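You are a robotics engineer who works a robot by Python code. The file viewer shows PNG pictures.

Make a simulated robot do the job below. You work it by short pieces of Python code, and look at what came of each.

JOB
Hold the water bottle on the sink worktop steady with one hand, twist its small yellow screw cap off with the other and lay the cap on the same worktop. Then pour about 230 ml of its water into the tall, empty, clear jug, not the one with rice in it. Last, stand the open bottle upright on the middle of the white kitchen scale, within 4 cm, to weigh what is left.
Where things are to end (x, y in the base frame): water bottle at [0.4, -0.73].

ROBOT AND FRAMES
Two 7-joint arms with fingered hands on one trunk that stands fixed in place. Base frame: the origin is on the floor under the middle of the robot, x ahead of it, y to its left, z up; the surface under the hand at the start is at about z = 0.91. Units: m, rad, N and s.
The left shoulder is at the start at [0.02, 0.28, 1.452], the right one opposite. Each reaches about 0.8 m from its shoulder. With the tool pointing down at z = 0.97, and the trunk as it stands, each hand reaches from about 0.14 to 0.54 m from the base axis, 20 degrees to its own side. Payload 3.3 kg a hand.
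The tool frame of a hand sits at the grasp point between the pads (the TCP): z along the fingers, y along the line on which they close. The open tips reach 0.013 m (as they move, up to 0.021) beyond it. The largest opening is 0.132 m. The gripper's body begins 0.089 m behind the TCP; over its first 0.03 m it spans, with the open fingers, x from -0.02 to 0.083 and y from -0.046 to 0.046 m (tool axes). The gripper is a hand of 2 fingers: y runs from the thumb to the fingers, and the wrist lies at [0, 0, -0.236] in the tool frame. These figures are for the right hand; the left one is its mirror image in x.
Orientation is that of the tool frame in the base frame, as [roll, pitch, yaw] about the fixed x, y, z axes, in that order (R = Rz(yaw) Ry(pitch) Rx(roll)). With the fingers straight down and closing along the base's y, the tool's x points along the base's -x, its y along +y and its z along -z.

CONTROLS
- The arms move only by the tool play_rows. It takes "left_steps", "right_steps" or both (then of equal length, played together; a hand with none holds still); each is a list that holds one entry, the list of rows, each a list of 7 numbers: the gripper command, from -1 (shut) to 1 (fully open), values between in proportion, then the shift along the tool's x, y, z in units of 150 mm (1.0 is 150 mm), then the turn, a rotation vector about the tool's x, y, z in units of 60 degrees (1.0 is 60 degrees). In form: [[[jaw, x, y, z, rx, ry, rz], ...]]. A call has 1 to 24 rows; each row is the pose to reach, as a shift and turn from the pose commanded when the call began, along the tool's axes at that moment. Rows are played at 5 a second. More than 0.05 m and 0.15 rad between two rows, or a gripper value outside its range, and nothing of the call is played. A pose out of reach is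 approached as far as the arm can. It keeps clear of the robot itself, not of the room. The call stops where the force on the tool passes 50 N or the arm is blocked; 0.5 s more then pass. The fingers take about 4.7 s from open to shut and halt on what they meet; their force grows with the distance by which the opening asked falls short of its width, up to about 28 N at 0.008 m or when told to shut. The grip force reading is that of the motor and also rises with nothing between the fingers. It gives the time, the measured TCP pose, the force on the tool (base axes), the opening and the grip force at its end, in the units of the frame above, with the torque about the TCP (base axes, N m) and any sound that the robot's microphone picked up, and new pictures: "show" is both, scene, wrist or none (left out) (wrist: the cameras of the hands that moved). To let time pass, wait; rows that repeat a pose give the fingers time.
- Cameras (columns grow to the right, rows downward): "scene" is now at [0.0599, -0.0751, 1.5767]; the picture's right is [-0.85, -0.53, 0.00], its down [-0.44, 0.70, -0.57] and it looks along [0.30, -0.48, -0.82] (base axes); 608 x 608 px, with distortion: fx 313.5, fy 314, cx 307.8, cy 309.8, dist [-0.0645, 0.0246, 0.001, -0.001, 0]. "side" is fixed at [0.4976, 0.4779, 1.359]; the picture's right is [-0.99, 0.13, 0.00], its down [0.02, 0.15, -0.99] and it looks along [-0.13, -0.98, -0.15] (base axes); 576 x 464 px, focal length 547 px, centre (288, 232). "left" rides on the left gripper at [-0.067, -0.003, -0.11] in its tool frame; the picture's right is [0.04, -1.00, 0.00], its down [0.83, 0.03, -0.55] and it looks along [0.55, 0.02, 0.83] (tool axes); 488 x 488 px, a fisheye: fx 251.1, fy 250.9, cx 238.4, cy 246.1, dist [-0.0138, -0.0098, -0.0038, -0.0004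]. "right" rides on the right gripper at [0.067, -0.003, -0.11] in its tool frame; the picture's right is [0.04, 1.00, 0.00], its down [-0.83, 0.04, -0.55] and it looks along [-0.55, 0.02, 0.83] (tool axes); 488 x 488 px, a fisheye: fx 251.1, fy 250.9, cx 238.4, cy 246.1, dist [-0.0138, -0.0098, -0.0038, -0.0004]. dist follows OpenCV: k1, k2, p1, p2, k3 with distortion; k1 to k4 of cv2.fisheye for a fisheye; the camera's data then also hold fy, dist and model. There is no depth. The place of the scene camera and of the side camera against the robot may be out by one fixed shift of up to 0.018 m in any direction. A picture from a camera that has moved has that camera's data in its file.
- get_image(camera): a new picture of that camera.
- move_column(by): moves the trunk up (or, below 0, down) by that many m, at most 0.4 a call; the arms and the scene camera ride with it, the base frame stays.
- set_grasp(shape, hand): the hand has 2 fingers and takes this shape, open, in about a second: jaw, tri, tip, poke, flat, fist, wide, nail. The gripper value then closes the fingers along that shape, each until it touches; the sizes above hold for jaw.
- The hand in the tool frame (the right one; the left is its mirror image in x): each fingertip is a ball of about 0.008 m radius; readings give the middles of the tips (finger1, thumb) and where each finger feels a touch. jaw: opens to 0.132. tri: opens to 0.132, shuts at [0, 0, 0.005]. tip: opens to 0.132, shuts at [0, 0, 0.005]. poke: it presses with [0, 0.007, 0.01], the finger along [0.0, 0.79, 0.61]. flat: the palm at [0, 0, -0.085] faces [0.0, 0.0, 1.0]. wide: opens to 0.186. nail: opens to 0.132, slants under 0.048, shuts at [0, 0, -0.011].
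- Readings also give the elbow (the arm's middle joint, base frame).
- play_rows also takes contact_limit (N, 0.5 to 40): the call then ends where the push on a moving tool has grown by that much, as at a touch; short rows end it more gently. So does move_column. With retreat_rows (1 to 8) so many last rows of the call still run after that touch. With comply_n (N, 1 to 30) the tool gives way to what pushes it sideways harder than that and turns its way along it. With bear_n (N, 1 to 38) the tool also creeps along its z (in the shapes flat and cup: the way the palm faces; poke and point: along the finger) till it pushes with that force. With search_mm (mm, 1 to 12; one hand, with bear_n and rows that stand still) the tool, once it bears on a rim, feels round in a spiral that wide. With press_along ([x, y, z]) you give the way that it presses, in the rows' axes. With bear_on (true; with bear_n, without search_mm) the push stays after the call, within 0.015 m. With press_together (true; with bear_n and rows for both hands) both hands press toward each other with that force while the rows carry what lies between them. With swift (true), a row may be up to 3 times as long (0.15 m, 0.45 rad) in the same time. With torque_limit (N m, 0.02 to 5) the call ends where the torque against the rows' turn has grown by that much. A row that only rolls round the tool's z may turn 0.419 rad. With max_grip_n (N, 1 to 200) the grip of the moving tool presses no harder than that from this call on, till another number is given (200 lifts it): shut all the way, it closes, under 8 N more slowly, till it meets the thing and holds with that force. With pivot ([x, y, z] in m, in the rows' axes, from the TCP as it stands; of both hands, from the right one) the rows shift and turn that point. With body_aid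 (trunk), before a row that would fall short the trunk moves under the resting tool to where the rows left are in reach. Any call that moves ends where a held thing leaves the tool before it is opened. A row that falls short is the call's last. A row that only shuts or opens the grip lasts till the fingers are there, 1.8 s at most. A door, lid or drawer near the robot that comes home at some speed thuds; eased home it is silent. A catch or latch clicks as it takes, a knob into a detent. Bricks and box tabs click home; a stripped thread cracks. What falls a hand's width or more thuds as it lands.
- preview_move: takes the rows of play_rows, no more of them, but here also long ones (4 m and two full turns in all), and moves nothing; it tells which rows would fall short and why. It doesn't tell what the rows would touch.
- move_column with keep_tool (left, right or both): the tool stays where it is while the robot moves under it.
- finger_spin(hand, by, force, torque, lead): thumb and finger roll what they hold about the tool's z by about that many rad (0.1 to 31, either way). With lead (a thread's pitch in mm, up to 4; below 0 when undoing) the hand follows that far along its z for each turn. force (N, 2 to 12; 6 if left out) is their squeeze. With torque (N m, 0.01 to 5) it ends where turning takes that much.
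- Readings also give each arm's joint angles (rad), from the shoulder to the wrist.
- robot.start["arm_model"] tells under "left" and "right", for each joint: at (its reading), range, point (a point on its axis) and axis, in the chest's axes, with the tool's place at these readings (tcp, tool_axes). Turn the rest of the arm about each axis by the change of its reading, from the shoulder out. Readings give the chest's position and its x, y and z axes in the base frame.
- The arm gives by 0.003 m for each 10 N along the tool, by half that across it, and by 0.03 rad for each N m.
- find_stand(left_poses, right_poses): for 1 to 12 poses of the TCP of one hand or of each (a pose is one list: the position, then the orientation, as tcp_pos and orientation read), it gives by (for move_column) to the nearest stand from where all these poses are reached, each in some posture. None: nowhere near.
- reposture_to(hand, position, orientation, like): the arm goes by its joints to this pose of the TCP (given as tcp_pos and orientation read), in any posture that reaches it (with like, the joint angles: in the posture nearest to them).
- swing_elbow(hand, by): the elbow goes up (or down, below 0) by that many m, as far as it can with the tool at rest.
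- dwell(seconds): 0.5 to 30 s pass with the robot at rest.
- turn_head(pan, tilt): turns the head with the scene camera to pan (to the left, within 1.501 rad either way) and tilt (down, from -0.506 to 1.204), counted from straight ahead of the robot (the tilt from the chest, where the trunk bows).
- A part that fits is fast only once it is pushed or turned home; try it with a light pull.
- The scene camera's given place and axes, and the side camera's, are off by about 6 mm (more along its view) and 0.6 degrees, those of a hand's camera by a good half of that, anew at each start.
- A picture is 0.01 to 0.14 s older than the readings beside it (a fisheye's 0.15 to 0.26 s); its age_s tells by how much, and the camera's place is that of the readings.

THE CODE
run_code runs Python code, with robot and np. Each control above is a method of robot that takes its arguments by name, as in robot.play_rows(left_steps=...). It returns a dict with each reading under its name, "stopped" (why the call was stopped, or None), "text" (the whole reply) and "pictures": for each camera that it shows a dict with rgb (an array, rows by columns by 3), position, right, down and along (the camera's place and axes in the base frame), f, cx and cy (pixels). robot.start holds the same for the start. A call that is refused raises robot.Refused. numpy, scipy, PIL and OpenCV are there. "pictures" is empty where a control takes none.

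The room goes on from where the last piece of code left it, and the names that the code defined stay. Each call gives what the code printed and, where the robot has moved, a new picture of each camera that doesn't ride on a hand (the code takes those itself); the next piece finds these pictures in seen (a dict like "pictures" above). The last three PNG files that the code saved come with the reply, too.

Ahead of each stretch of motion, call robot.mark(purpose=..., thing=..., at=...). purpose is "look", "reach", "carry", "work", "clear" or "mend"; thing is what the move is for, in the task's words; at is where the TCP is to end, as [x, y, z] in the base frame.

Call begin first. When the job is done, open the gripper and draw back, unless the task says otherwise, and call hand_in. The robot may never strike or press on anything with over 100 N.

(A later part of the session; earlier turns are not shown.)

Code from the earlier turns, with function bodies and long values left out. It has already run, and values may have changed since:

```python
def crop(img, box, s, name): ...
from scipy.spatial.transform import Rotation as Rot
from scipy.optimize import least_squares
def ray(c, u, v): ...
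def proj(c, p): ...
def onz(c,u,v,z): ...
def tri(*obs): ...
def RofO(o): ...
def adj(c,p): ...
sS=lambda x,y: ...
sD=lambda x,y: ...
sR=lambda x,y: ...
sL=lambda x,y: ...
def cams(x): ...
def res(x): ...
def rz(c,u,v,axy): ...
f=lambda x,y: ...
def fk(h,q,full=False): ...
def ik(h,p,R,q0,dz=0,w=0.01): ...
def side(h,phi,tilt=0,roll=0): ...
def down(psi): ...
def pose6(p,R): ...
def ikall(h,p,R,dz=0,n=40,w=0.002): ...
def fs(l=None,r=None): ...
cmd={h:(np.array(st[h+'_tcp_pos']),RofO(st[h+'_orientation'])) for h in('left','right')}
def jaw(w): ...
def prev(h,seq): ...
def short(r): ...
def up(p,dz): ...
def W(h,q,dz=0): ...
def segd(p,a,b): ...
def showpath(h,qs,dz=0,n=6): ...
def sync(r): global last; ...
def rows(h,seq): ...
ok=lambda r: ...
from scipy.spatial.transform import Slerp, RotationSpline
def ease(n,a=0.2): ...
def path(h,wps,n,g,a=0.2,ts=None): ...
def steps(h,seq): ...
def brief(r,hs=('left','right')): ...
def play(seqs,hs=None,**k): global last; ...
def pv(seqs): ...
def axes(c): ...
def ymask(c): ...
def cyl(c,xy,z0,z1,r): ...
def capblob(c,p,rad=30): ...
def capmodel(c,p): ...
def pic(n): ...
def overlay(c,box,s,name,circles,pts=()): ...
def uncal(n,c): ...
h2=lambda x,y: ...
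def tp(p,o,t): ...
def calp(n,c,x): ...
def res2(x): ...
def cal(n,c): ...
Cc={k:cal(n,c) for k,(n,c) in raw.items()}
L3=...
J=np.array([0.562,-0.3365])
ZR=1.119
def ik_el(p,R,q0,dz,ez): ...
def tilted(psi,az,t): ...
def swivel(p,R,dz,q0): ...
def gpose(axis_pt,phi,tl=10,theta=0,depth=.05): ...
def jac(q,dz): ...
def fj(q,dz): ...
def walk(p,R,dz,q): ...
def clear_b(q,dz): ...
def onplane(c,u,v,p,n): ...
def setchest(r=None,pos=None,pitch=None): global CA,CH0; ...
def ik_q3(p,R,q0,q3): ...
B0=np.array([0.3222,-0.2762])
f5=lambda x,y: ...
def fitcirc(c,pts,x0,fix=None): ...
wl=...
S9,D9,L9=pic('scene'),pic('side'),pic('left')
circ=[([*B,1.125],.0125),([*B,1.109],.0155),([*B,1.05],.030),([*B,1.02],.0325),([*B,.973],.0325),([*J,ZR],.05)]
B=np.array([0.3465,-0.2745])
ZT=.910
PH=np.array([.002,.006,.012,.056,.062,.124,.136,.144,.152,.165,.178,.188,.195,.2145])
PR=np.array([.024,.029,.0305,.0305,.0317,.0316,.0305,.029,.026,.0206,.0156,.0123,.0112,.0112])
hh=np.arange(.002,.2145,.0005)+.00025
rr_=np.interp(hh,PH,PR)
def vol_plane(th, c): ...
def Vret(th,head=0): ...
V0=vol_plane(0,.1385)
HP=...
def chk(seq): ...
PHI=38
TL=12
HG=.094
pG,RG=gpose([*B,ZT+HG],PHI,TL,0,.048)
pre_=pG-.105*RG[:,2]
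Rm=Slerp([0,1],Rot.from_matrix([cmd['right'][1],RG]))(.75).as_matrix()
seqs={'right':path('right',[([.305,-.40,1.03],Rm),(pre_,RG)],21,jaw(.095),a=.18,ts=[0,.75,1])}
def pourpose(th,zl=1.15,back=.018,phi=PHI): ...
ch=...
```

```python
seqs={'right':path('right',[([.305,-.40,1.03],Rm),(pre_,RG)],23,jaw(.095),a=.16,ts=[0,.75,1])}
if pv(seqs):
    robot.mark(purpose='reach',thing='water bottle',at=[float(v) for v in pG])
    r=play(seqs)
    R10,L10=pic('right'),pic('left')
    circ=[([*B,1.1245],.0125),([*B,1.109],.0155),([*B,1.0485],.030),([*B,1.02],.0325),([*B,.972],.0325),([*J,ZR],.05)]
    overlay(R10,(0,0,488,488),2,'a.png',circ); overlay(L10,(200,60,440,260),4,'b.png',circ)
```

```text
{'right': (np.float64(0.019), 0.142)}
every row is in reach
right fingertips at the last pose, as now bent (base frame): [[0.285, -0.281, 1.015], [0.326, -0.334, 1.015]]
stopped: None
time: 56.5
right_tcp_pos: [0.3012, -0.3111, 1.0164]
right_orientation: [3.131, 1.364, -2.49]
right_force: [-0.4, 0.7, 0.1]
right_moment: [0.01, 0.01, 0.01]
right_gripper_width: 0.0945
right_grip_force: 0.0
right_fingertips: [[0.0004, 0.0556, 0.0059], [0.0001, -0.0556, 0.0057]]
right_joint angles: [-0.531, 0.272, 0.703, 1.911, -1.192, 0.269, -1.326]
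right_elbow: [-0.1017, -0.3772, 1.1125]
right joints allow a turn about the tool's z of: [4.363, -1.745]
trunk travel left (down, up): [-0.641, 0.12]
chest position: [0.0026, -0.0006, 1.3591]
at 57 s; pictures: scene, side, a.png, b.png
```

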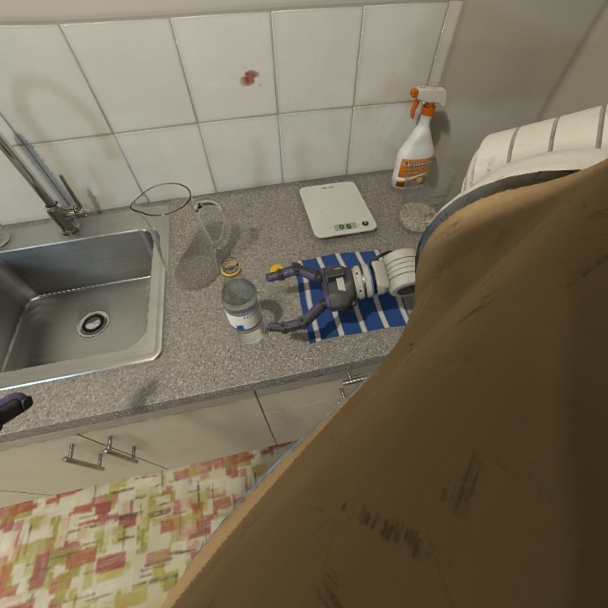

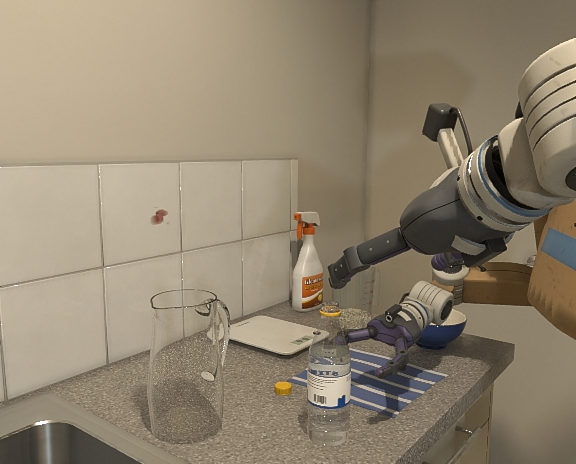

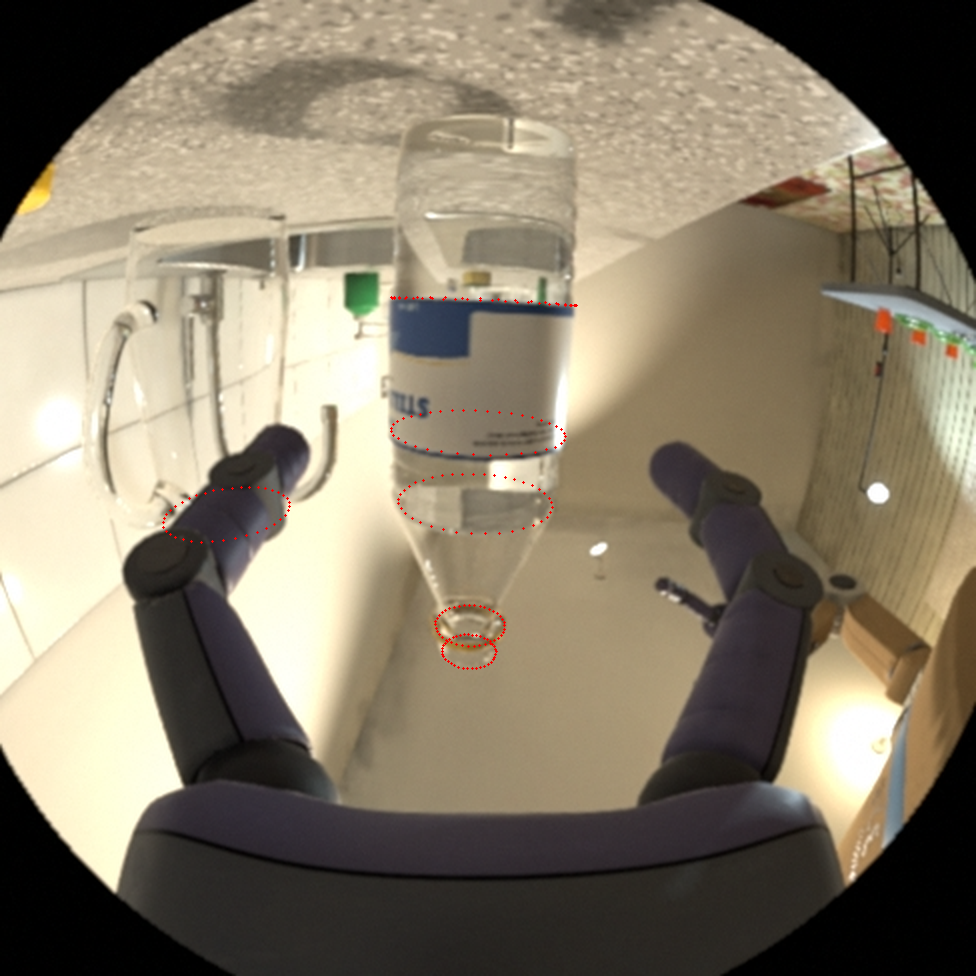

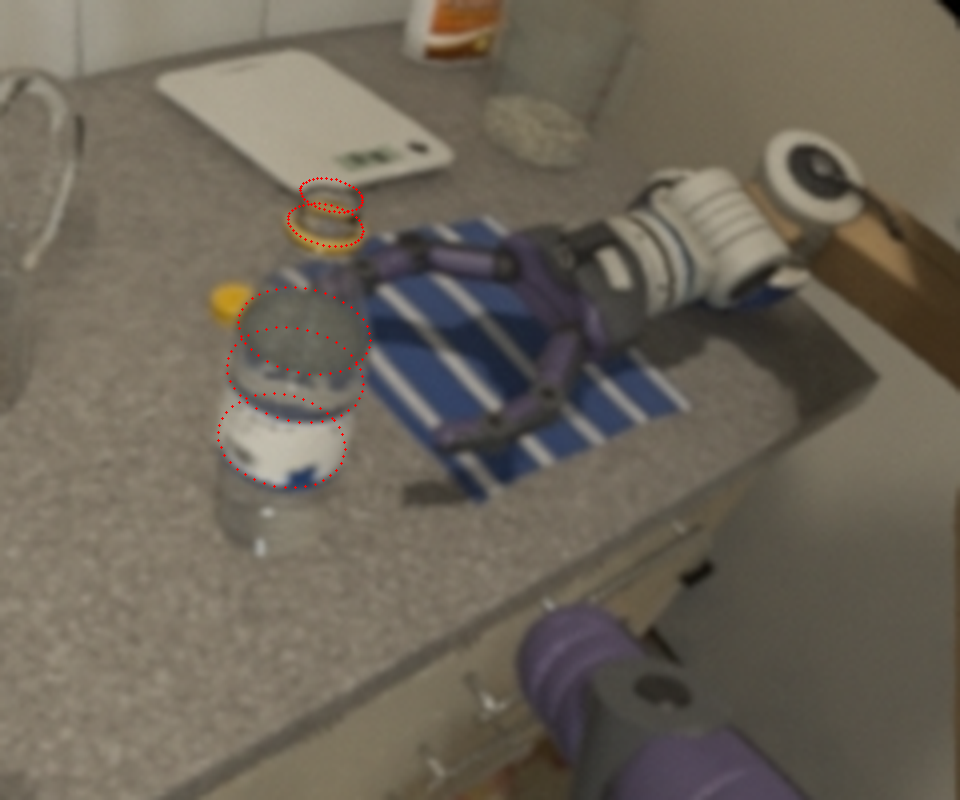

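```python
B=B+np.array([.0004,-.0005])
pG,RG=gpose([*B,ZT+HG],PHI,TL,0,.048)
print(prev('right',[(0,*cmd['right'])])['text'], cmd['right'][0])
cmd['right']=((cmd['right'][0]+np.array(last['right_tcp_pos']))/2,cmd['right'][1])
g=[jaw(w) for w in (.095,.095,.095,.095,.095,.092,.085,.077,.068)]
seqs={'right':path('right',[(pG,RG)],9,g,a=.3)}
if pv(seqs):
    r=play(seqs)
    R11,S11=pic('right'),pic('scene')
    overlay(R11,(0,0,488,488),2,'a.png',[([*B,.972],.0325),([*B,1.02],.0325)]); crop(S11['rgb'],(180,230,340,370),6,'b.png')
    print(pG, RG.T@(np.array([*B,ZT+HG])-np.array(last['right_tcp_pos'])))
```

```text
every row is in reach
right fingertips at the last pose, as now bent (base frame): [[0.272, -0.263, 1.014], [0.34, -0.351, 1.015]] [ 0.3026 -0.3088  1.0159]
{'right': (np.float64(0.017), 0.0)}
every row is in reach
right fingertips at the last pose, as now bent (base frame): [[0.354, -0.199, 0.993], [0.422, -0.287, 0.993]]
stopped: None
time: 58.8
right_tcp_pos: [0.3836, -0.2465, 0.9947]
right_orientation: [3.131, 1.364, -2.49]
right_force: [0.1, 0.3, -0.3]
right_moment: [0.0, 0.02, -0.02]
right_gripper_width: 0.0666
right_grip_force: 0.0
right_fingertips: [[-0.001, 0.04, 0.0057], [-0.0002, -0.0431, 0.0049]]
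right_joint angles: [-0.283, 0.178, 0.471, 1.794, -1.093, 0.026, -1.401]
right_elbow: [-0.0354, -0.3421, 1.0816]
right joints allow a turn about the tool's z of: [4.538, -1.745]
trunk travel left (down, up): [-0.641, 0.12]
chest position: [0.0026, -0.0004, 1.3598]
[ 0.3839 -0.2461  0.994 ] [ 0.0006  0.0001 -0.0474]
at 59 s; pictures: scene, side, a.png, b.png
```

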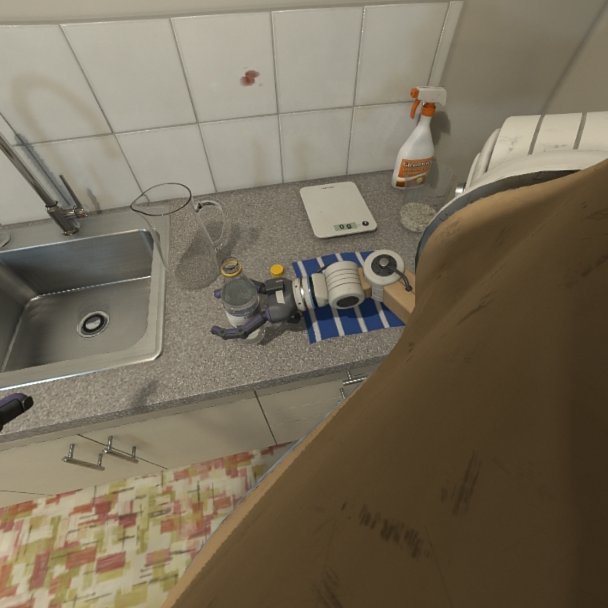

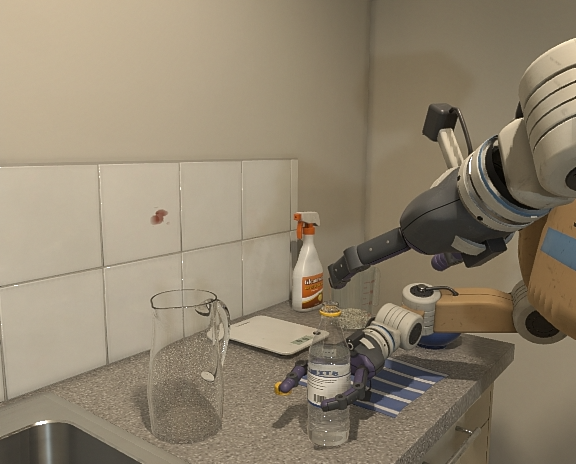

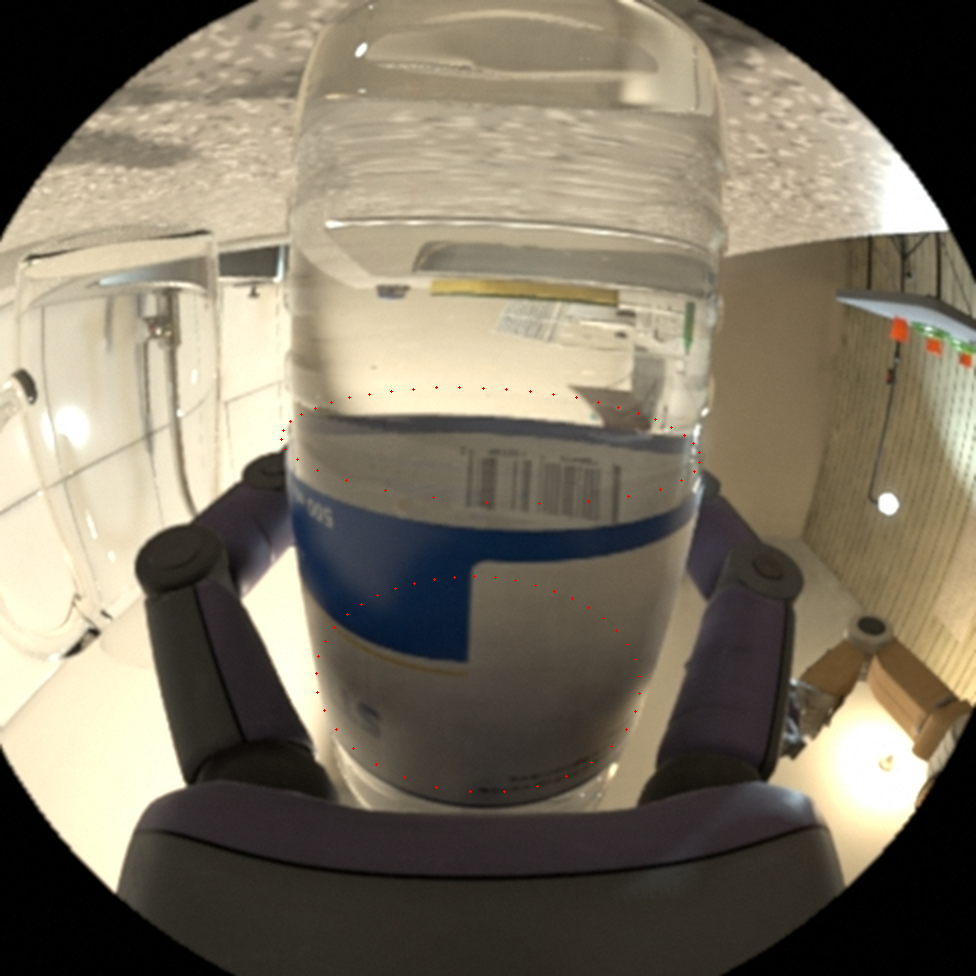

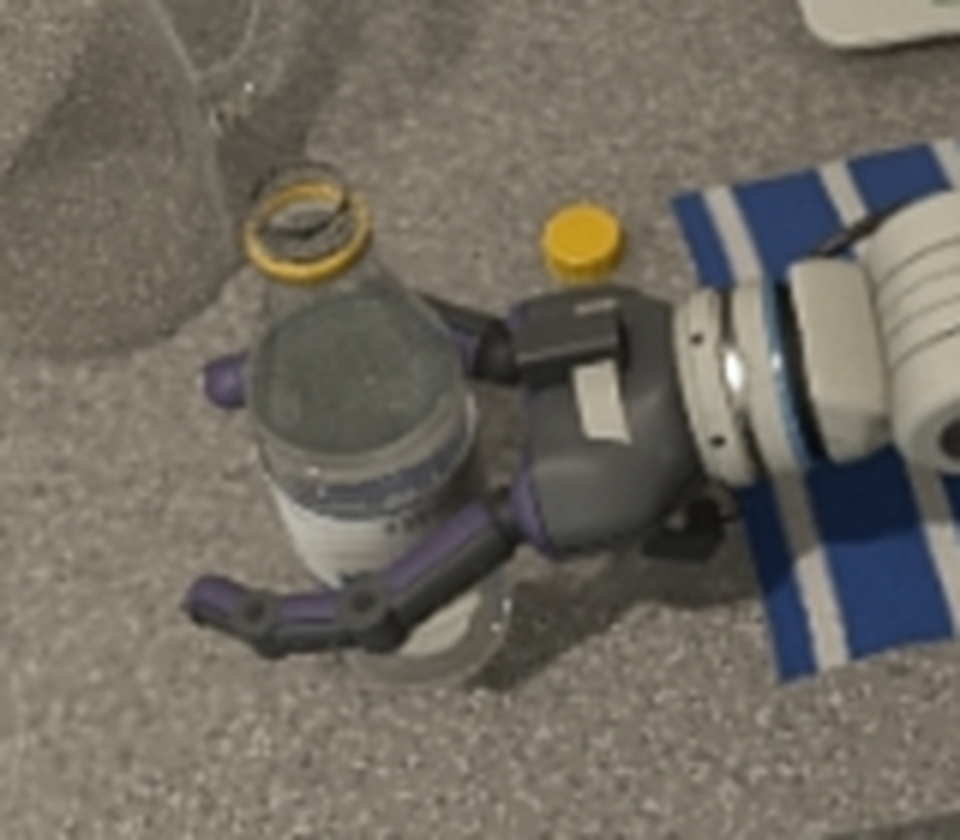

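```python
p,R=cmd['right']
r=play({'right':[(-1,p,R),(-1,p,R)]},max_grip_n=16)
R12,S12=pic('right'),pic('scene')
overlay(R12,(0,0,488,488),2,'a.png',[([*B,.972],.0325),([*B,1.02],.0325)]); crop(S12['rgb'],(180,230,340,370),6,'b.png')
G0=(np.array(last['right_tcp_pos']),RofO(last['right_orientation']))
```

```text
stopped: None
time: 61.3
right_tcp_pos: [0.3834, -0.2453, 0.9933]
right_orientation: [3.135, 1.366, -2.487]
right_force: [0.7, 1.2, 0.3]
right_mean force: [0.0, -0.05, -0.12]
right_moment: [-0.05, -0.07, -0.01]
right_gripper_width: 0.0129
right_grip_force: 16.2
right_fingertips: [[0.0002, 0.0046, -0.0002], [-0.0003, -0.0095, 0.0024]]
right_touch: [[0.0003, 0.0302, -0.0567], [0.0016, -0.0198, -0.0227]]
right_joint angles: [-0.283, 0.178, 0.469, 1.792, -1.091, 0.028, -1.405]
right_elbow: [-0.0345, -0.3455, 1.0837]
right joints allow a turn about the tool's z of: [4.538, -1.745]
trunk travel left (down, up): [-0.641, 0.12]
chest position: [0.0028, -0.0002, 1.3598]
at 61 s; pictures: scene, side, a.png, b.png
```

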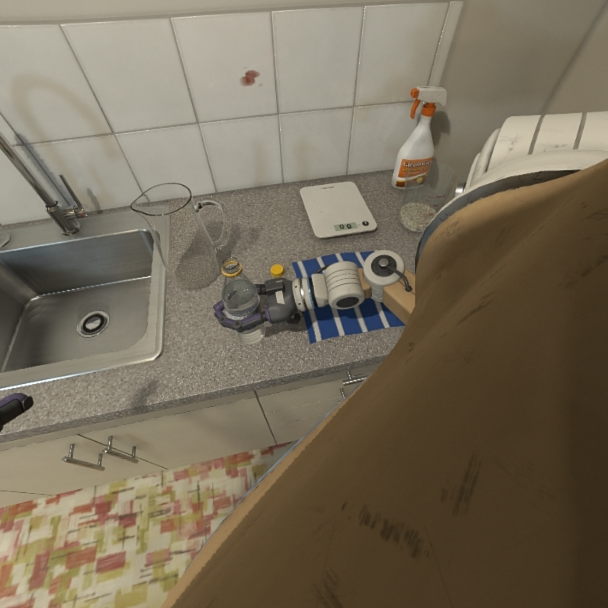

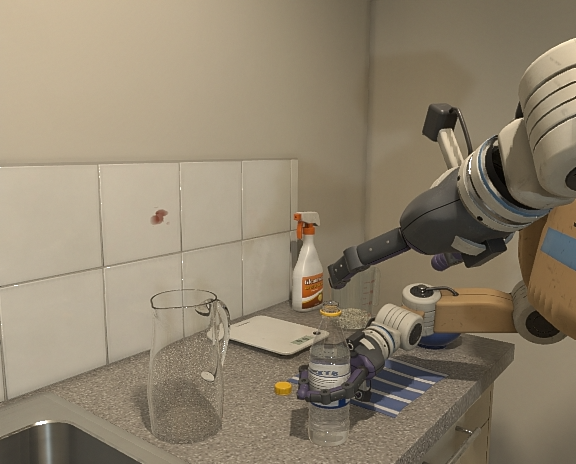

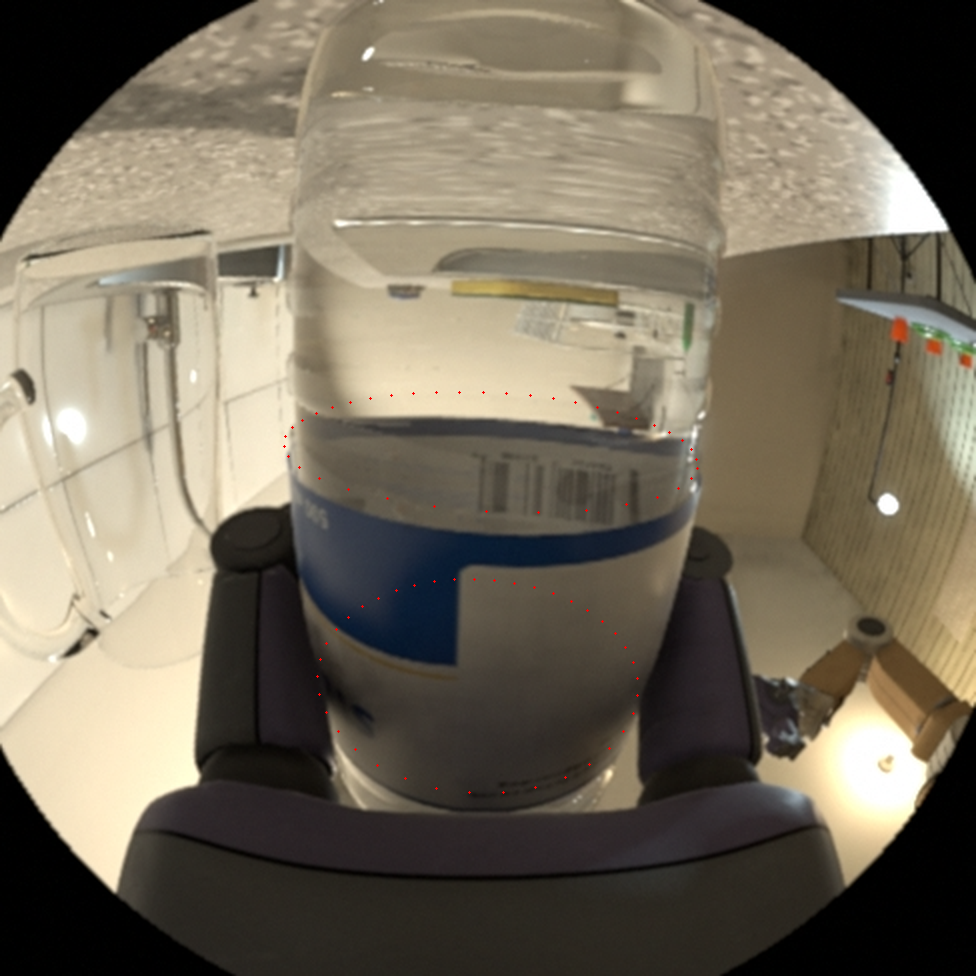

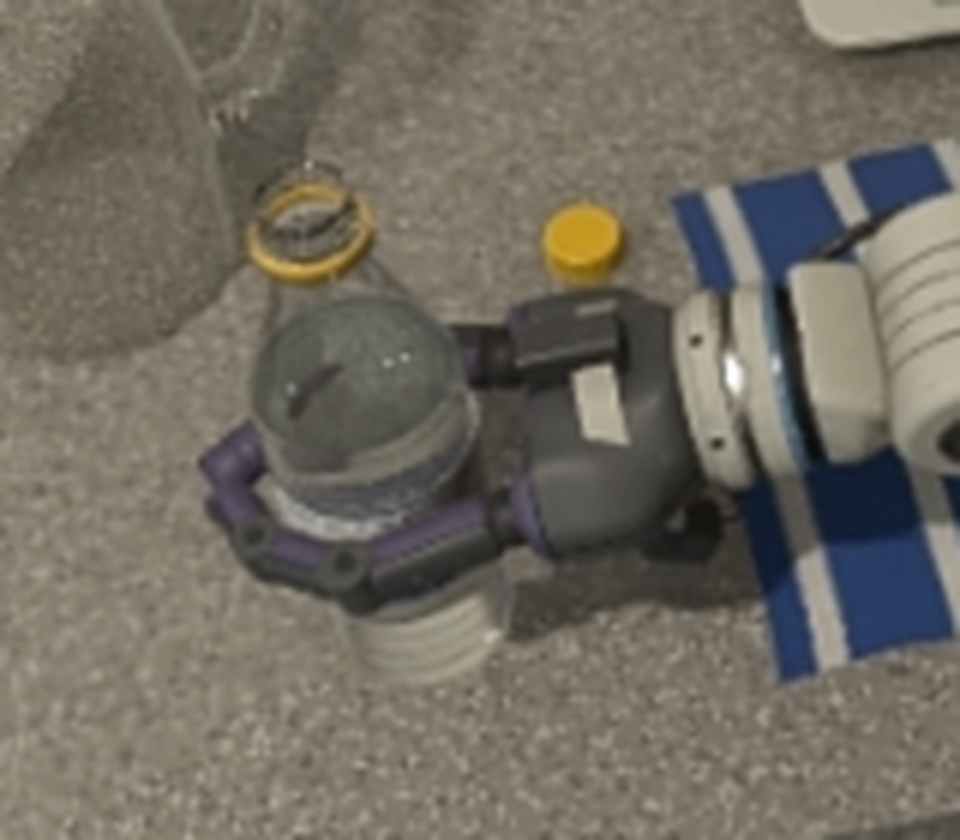

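```python
a=np.radians(PHI-90); E=np.array([np.cos(a),np.sin(a),0])
Ub=RG.T@[0,0,1.]                     # bottle axis in tool frame
Bb=np.array([0,0,-.0485])-(HG-.0007)*Ub   # bottle base centre in tool frame
def bottle(p,R): return p+R@Bb, R@Ub
def jug_gap(p,R):
    b,u=bottle(p,R); a=np.linspace(0,2*np.pi,72); best=9
    for z,rj in ((ZR,.052),(1.08,.052),(1.04,.055),(1.0,.058),(.96,.06)):
        Q=np.c_[J[0]+rj*np.cos(a),J[1]+rj*np.sin(a),np.full(72,z)]-b
        h=Q@u; rad=np.sqrt(np.maximum((Q*Q).sum(1)-h*h,0))
        best=min(best,np.hypot(h[:,None]-hh[None,::4],np.maximum(rad[:,None]-np.maximum(rr_[None,::4]+.001,.016),0)).min())
    return best
def axpose(ap,th): return gpose(ap,PHI,TL,th,.048)
wps=[axpose([*B,ZT+HG+.03],0),axpose([.40,-.245,1.09],18),pourpose(55,1.18,.022)]
seqs={'right':path('right',wps,18,-1,a=.25,ts=[0,.18,.55,1])}
print([round(jug_gap(p,R),3) for g,p,R in seqs['right']])
if pv(seqs):
    robot.mark(purpose='carry',thing='water bottle',at=[float(v) for v in wps[-1][0]])
    seqs['right']+= [seqs['right'][-1]]*6
    r=play(seqs)
def bcirc():
    b,u=bottle(np.array(last['right_tcp_pos']),RofO(last['right_orientation'])); x=np.cross(u,[.3,1,.1]); x/=np.linalg.norm(x); A=np.c_[x,np.cross(u,x),u]
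    print('tilt',np.degrees(np.arccos(u[2])).round(2),'mouth',b+.2145*u)
    return [(b+h*u,r,A) for h,r in ((.2145,.0125),(.199,.0155),(.11,.0325),(.062,.0325),(.002,.028))]+[([*J,ZR],.05)]
def look():
    V={n:pic(n) for n in ('scene','side','left','right')}; c=bcirc()
    overlay(V['scene'],(30,140,250,340),4,'a.png',c); overlay(V['side'],(130,220,370,460),4,'b.png',c); overlay(V['right'],(0,0,488,488),2,'c.png',c[2:4])
    return V
V1=look()
```

```text
[np.float64(0.132), np.float64(0.133), np.float64(0.133), np.float64(0.133), np.float64(0.133), np.float64(0.132), np.float64(0.124), np.float64(0.111), np.float64(0.099), np.float64(0.088), np.float64(0.075), np.float64(0.062), np.float64(0.05), np.float64(0.038), np.float64(0.029), np.float64(0.022), np.float64(0.018), np.float64(0.017)]
{'right': (np.float64(0.02), 0.106)}
every row is in reach
right fingertips at the last pose, as now bent (base frame): [[0.512, -0.198, 1.119], [0.519, -0.204, 1.107]]
stopped: None
time: 66.2
right_tcp_pos: [0.5138, -0.2008, 1.114]
right_orientation: [1.71, 0.599, 2.486]
right_force: [-0.2, 0.1, -4.1]
right_mean force: [0.06, -0.11, -4.05]
right_moment: [0.1, -0.2, -0.02]
right_gripper_width: 0.0111
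right_grip_force: 15.8
right_fingertips: [[-0.0004, 0.0052, 0.0021], [-0.0003, -0.0095, 0.0024]]
right_touch: [[0.0, 0.0295, -0.0571], [0.0011, -0.0203, -0.0224]]
right_joint angles: [0.284, 0.265, 0.305, 1.597, -1.223, -0.099, -0.195]
right_elbow: [0.1259, -0.3664, 1.1013]
right joints allow a turn about the tool's z of: [3.316, -3.142]
trunk travel left (down, up): [-0.641, 0.12]
chest position: [0.0054, -0.0014, 1.3586]
tilt 54.88 mouth [ 0.5423 -0.3148  1.1893]
at 66 s; pictures: scene, side, a.png, b.png, c.png
```

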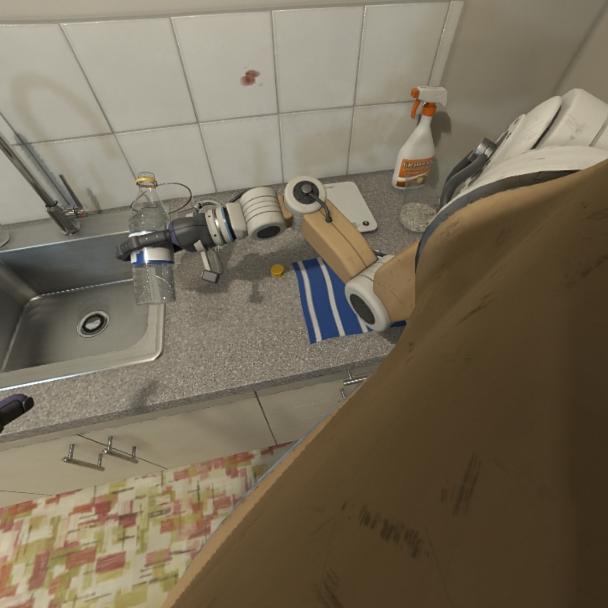

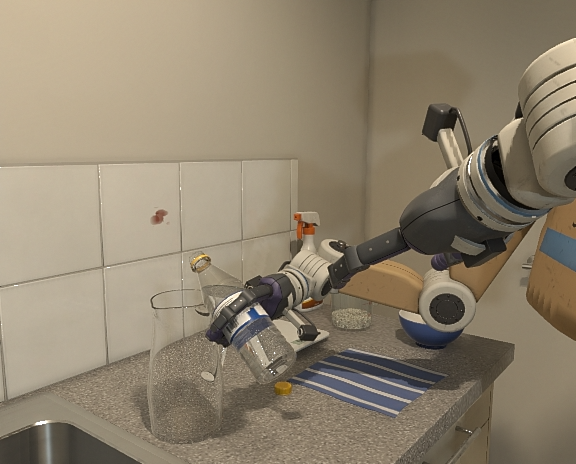

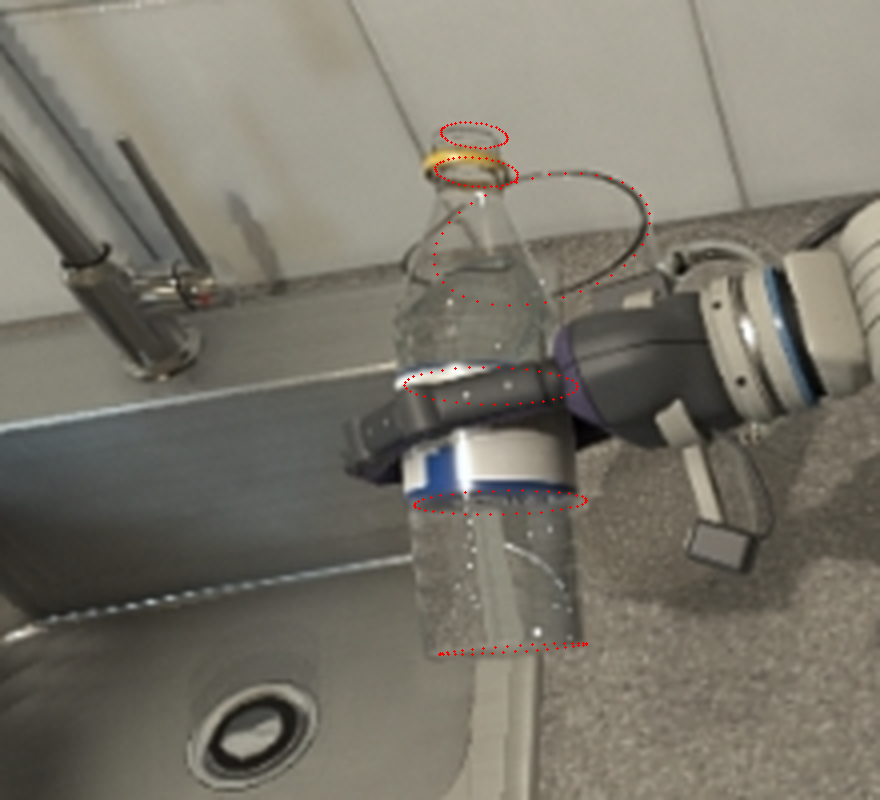

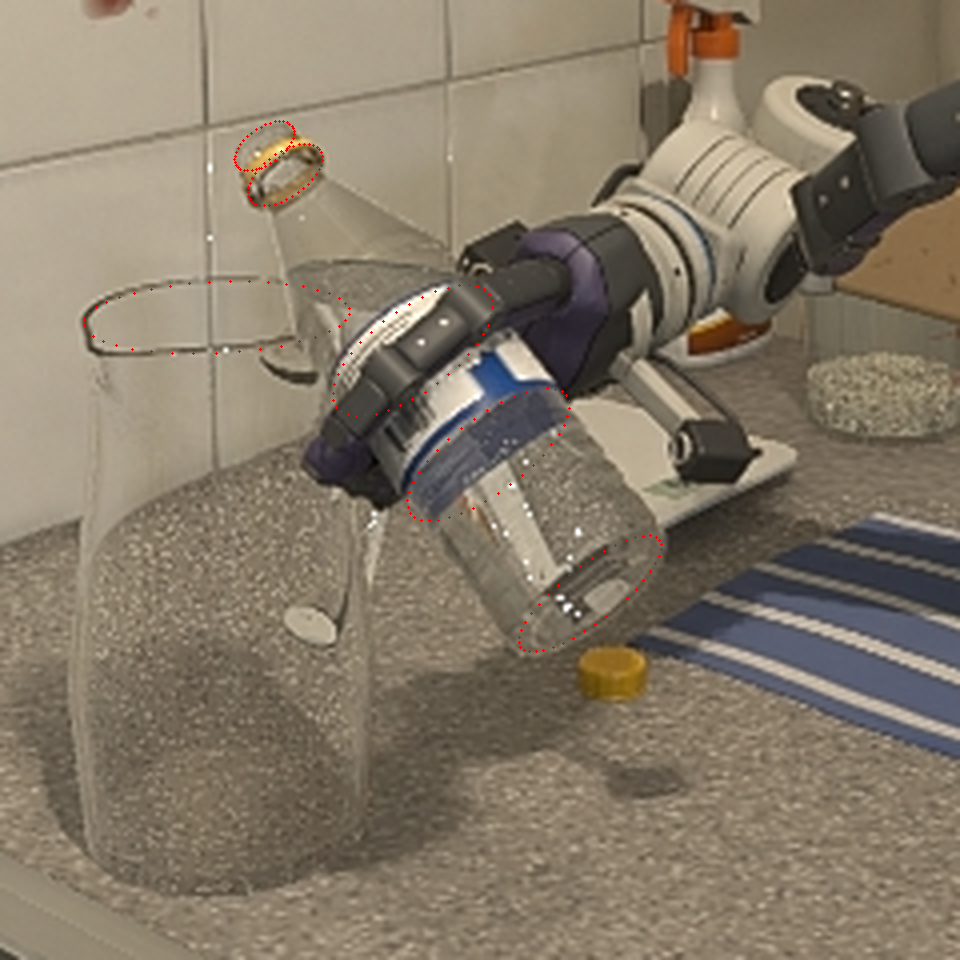

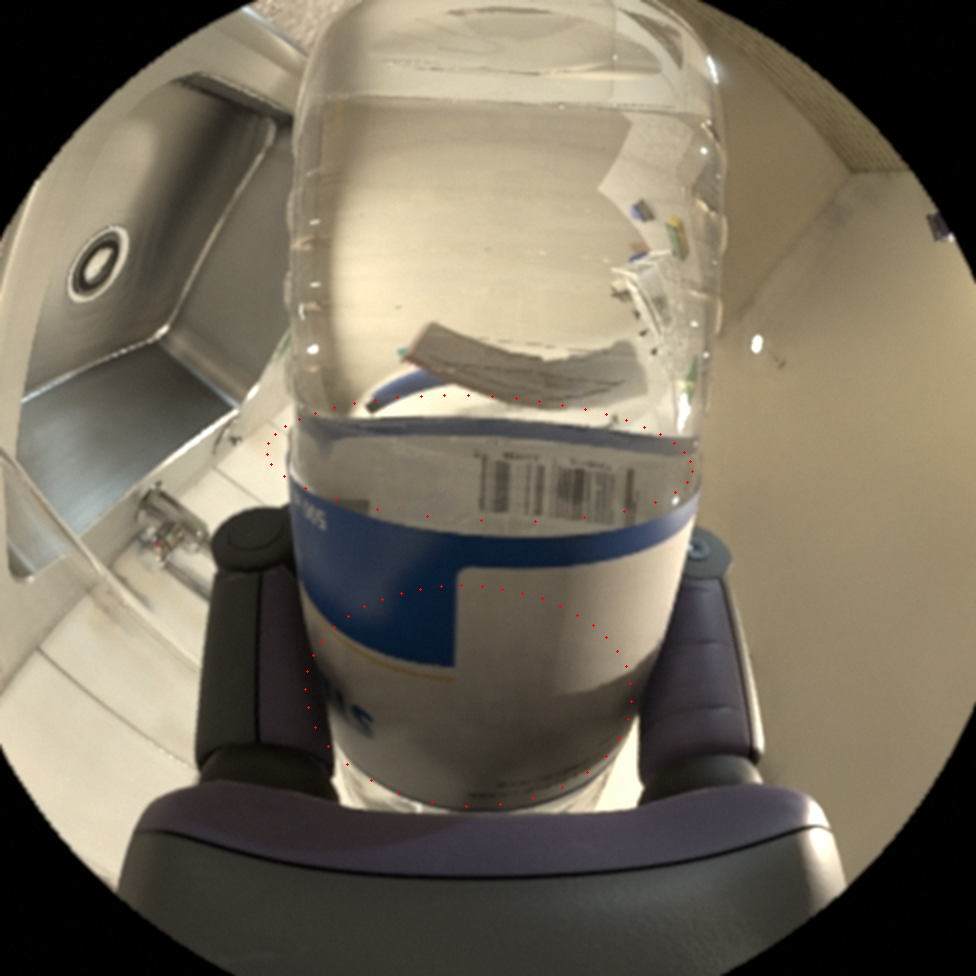

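```python
def ppose(th):
    zl=np.interp(th,[55,68,76,88,92],[1.18,1.162,1.152,1.143,1.142]); back=np.interp(th,[55,70,90],[.022,.012,.012])
    p,R=pourpose(th,zl,back); return p+np.array([.0015,.0005,0])*min(1,(th-55)/10),R
ths=[56.5,60,64.5,69,72.5,75,76.7,78.1,79.3,80.4,81.4,82.3,83.1,83.9,84.5,85]+[85]*8
seqs={'right':[(-1,*ppose(t)) for t in ths]}
print([float(round(jug_gap(p,R),3)) for g,p,R in seqs['right']])
if pv(seqs):
    robot.mark(purpose='work',thing='pour water from the bottle into the tall empty clear jug',at=[float(v) for v in ppose(87.5)[0]])
    r=play(seqs); V2=look()
```

```text
[0.016, 0.015, 0.014, 0.012, 0.012, 0.012, 0.012, 0.012, 0.012, 0.013, 0.013, 0.013, 0.013, 0.013, 0.013, 0.014, 0.014, 0.014, 0.014, 0.014, 0.014, 0.014, 0.014, 0.014]
{'right': (np.float64(0.004), 0.079)}
every row is in reach
right fingertips at the last pose, as now bent (base frame): [[0.512, -0.192, 1.151], [0.513, -0.193, 1.136]]
stopped: None
time: 71.1
right_tcp_pos: [0.5107, -0.1954, 1.1457]
right_orientation: [1.588, 0.088, 2.451]
right_force: [0.5, 0.5, -3.1]
right_mean force: [-0.06, -0.06, -3.33]
right_moment: [0.11, -0.15, 0.0]
right_gripper_width: 0.0105
right_grip_force: 16.7
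right_fingertips: [[-0.0007, 0.004, 0.0007], [0.0002, -0.0098, 0.0031]]
right_touch: [[0.0, 0.029, -0.0571], [0.0014, -0.0209, -0.0232]]
right_joint angles: [0.3, 0.278, 0.3, 1.604, -1.22, 0.003, 0.344]
right_elbow: [0.1292, -0.3684, 1.105]
right joints allow a turn about the tool's z of: [2.618, -3.84]
trunk travel left (down, up): [-0.641, 0.12]
chest position: [0.0053, -0.0013, 1.3586]
tilt 84.86 mouth [ 0.5547 -0.3274  1.1574]
at 71 s; pictures: scene, side, a.png, b.png, c.png
```

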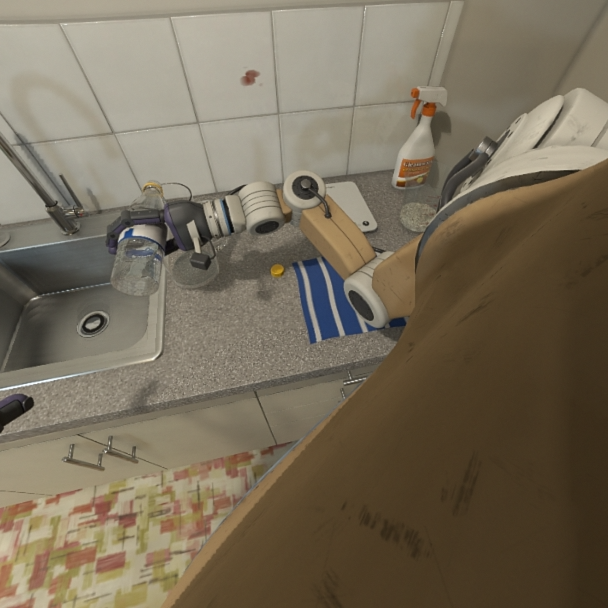

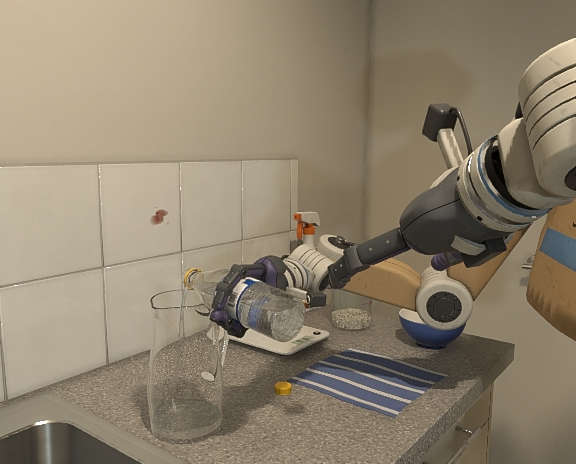

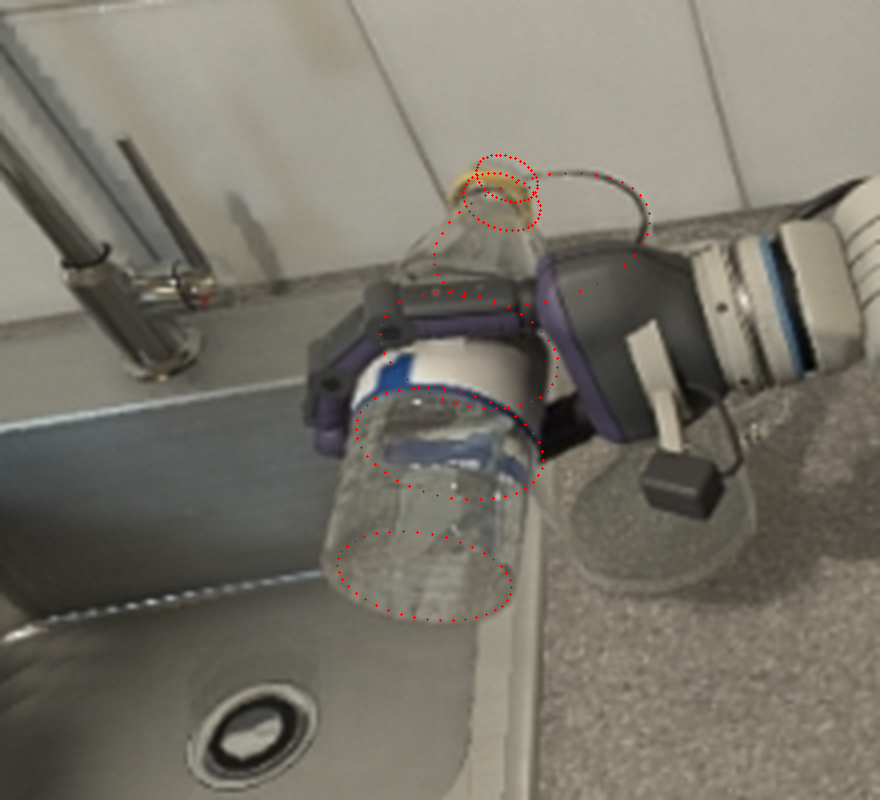

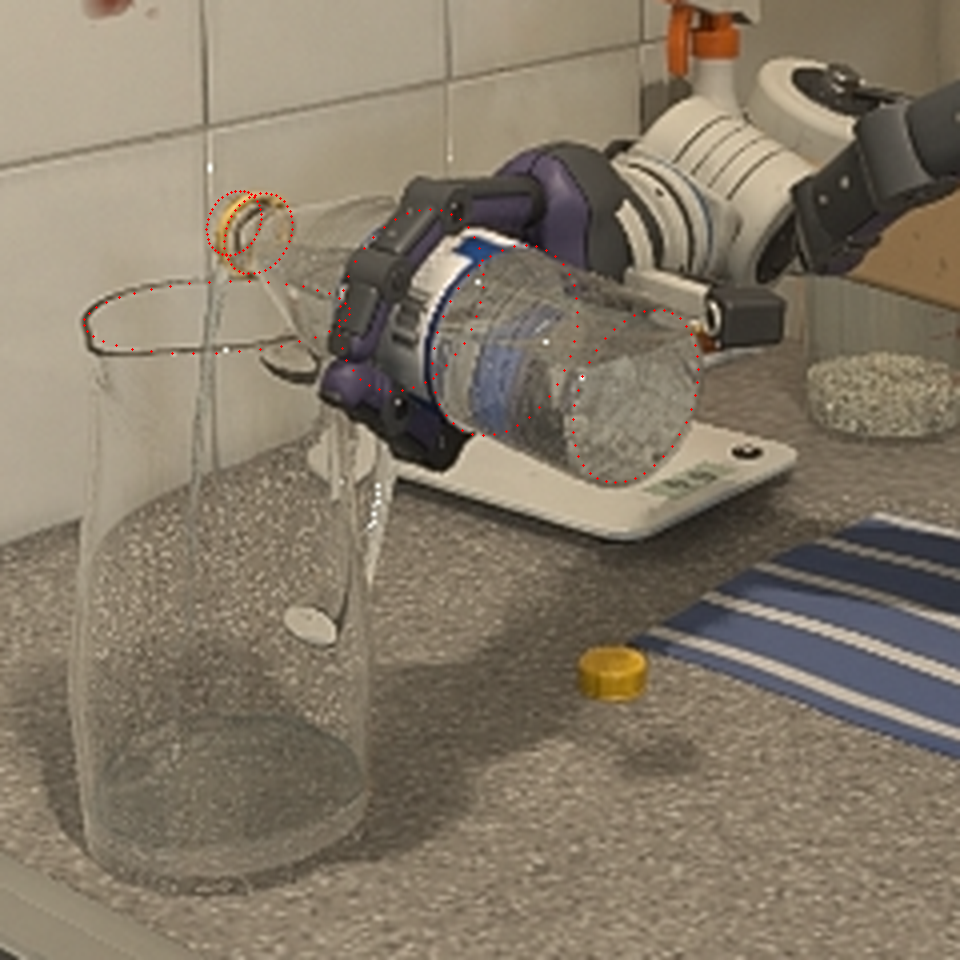

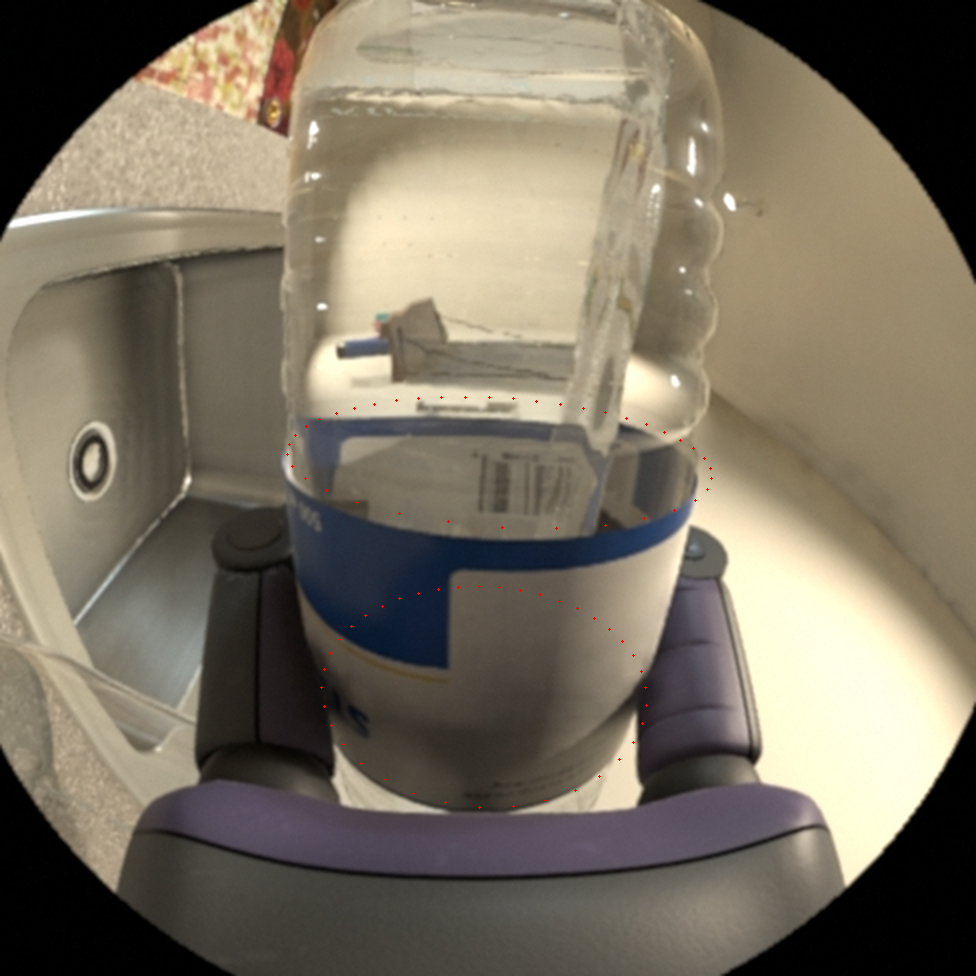

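```python
r=robot.dwell(seconds=1.5); last=r; brief(r,('right',))
V3={n:pic(n) for n in ('right','side')}
crop(V3['right']['rgb'],(120,0,380,300),4,'a.png'); crop(V3['side']['rgb'],(135,255,245,455),6,'b.png')
```

```text
time: 75.2
right_tcp_pos: [0.5107, -0.1954, 1.1457]
right_orientation: [1.589, 0.088, 2.451]
right_force: [-0.5, 0.4, -2.7]
right_mean force: [0.02, -0.28, -2.86]
right_moment: [0.08, -0.07, -0.01]
right_gripper_width: 0.0105
right_grip_force: 15.9
right_fingertips: [[-0.0007, 0.004, 0.0007], [0.0002, -0.0098, 0.0031]]
right_touch: [[-0.0004, 0.0296, -0.0572], [0.001, -0.0207, -0.0232]]
right_joint angles: [0.3, 0.278, 0.3, 1.606, -1.222, 0.003, 0.344]
right_elbow: [0.1292, -0.3684, 1.105]
trunk travel left (down, up): [-0.641, 0.12]
chest position: [0.0053, -0.0013, 1.3586]
at 75 s; pictures: scene, side, a.png, b.png
```

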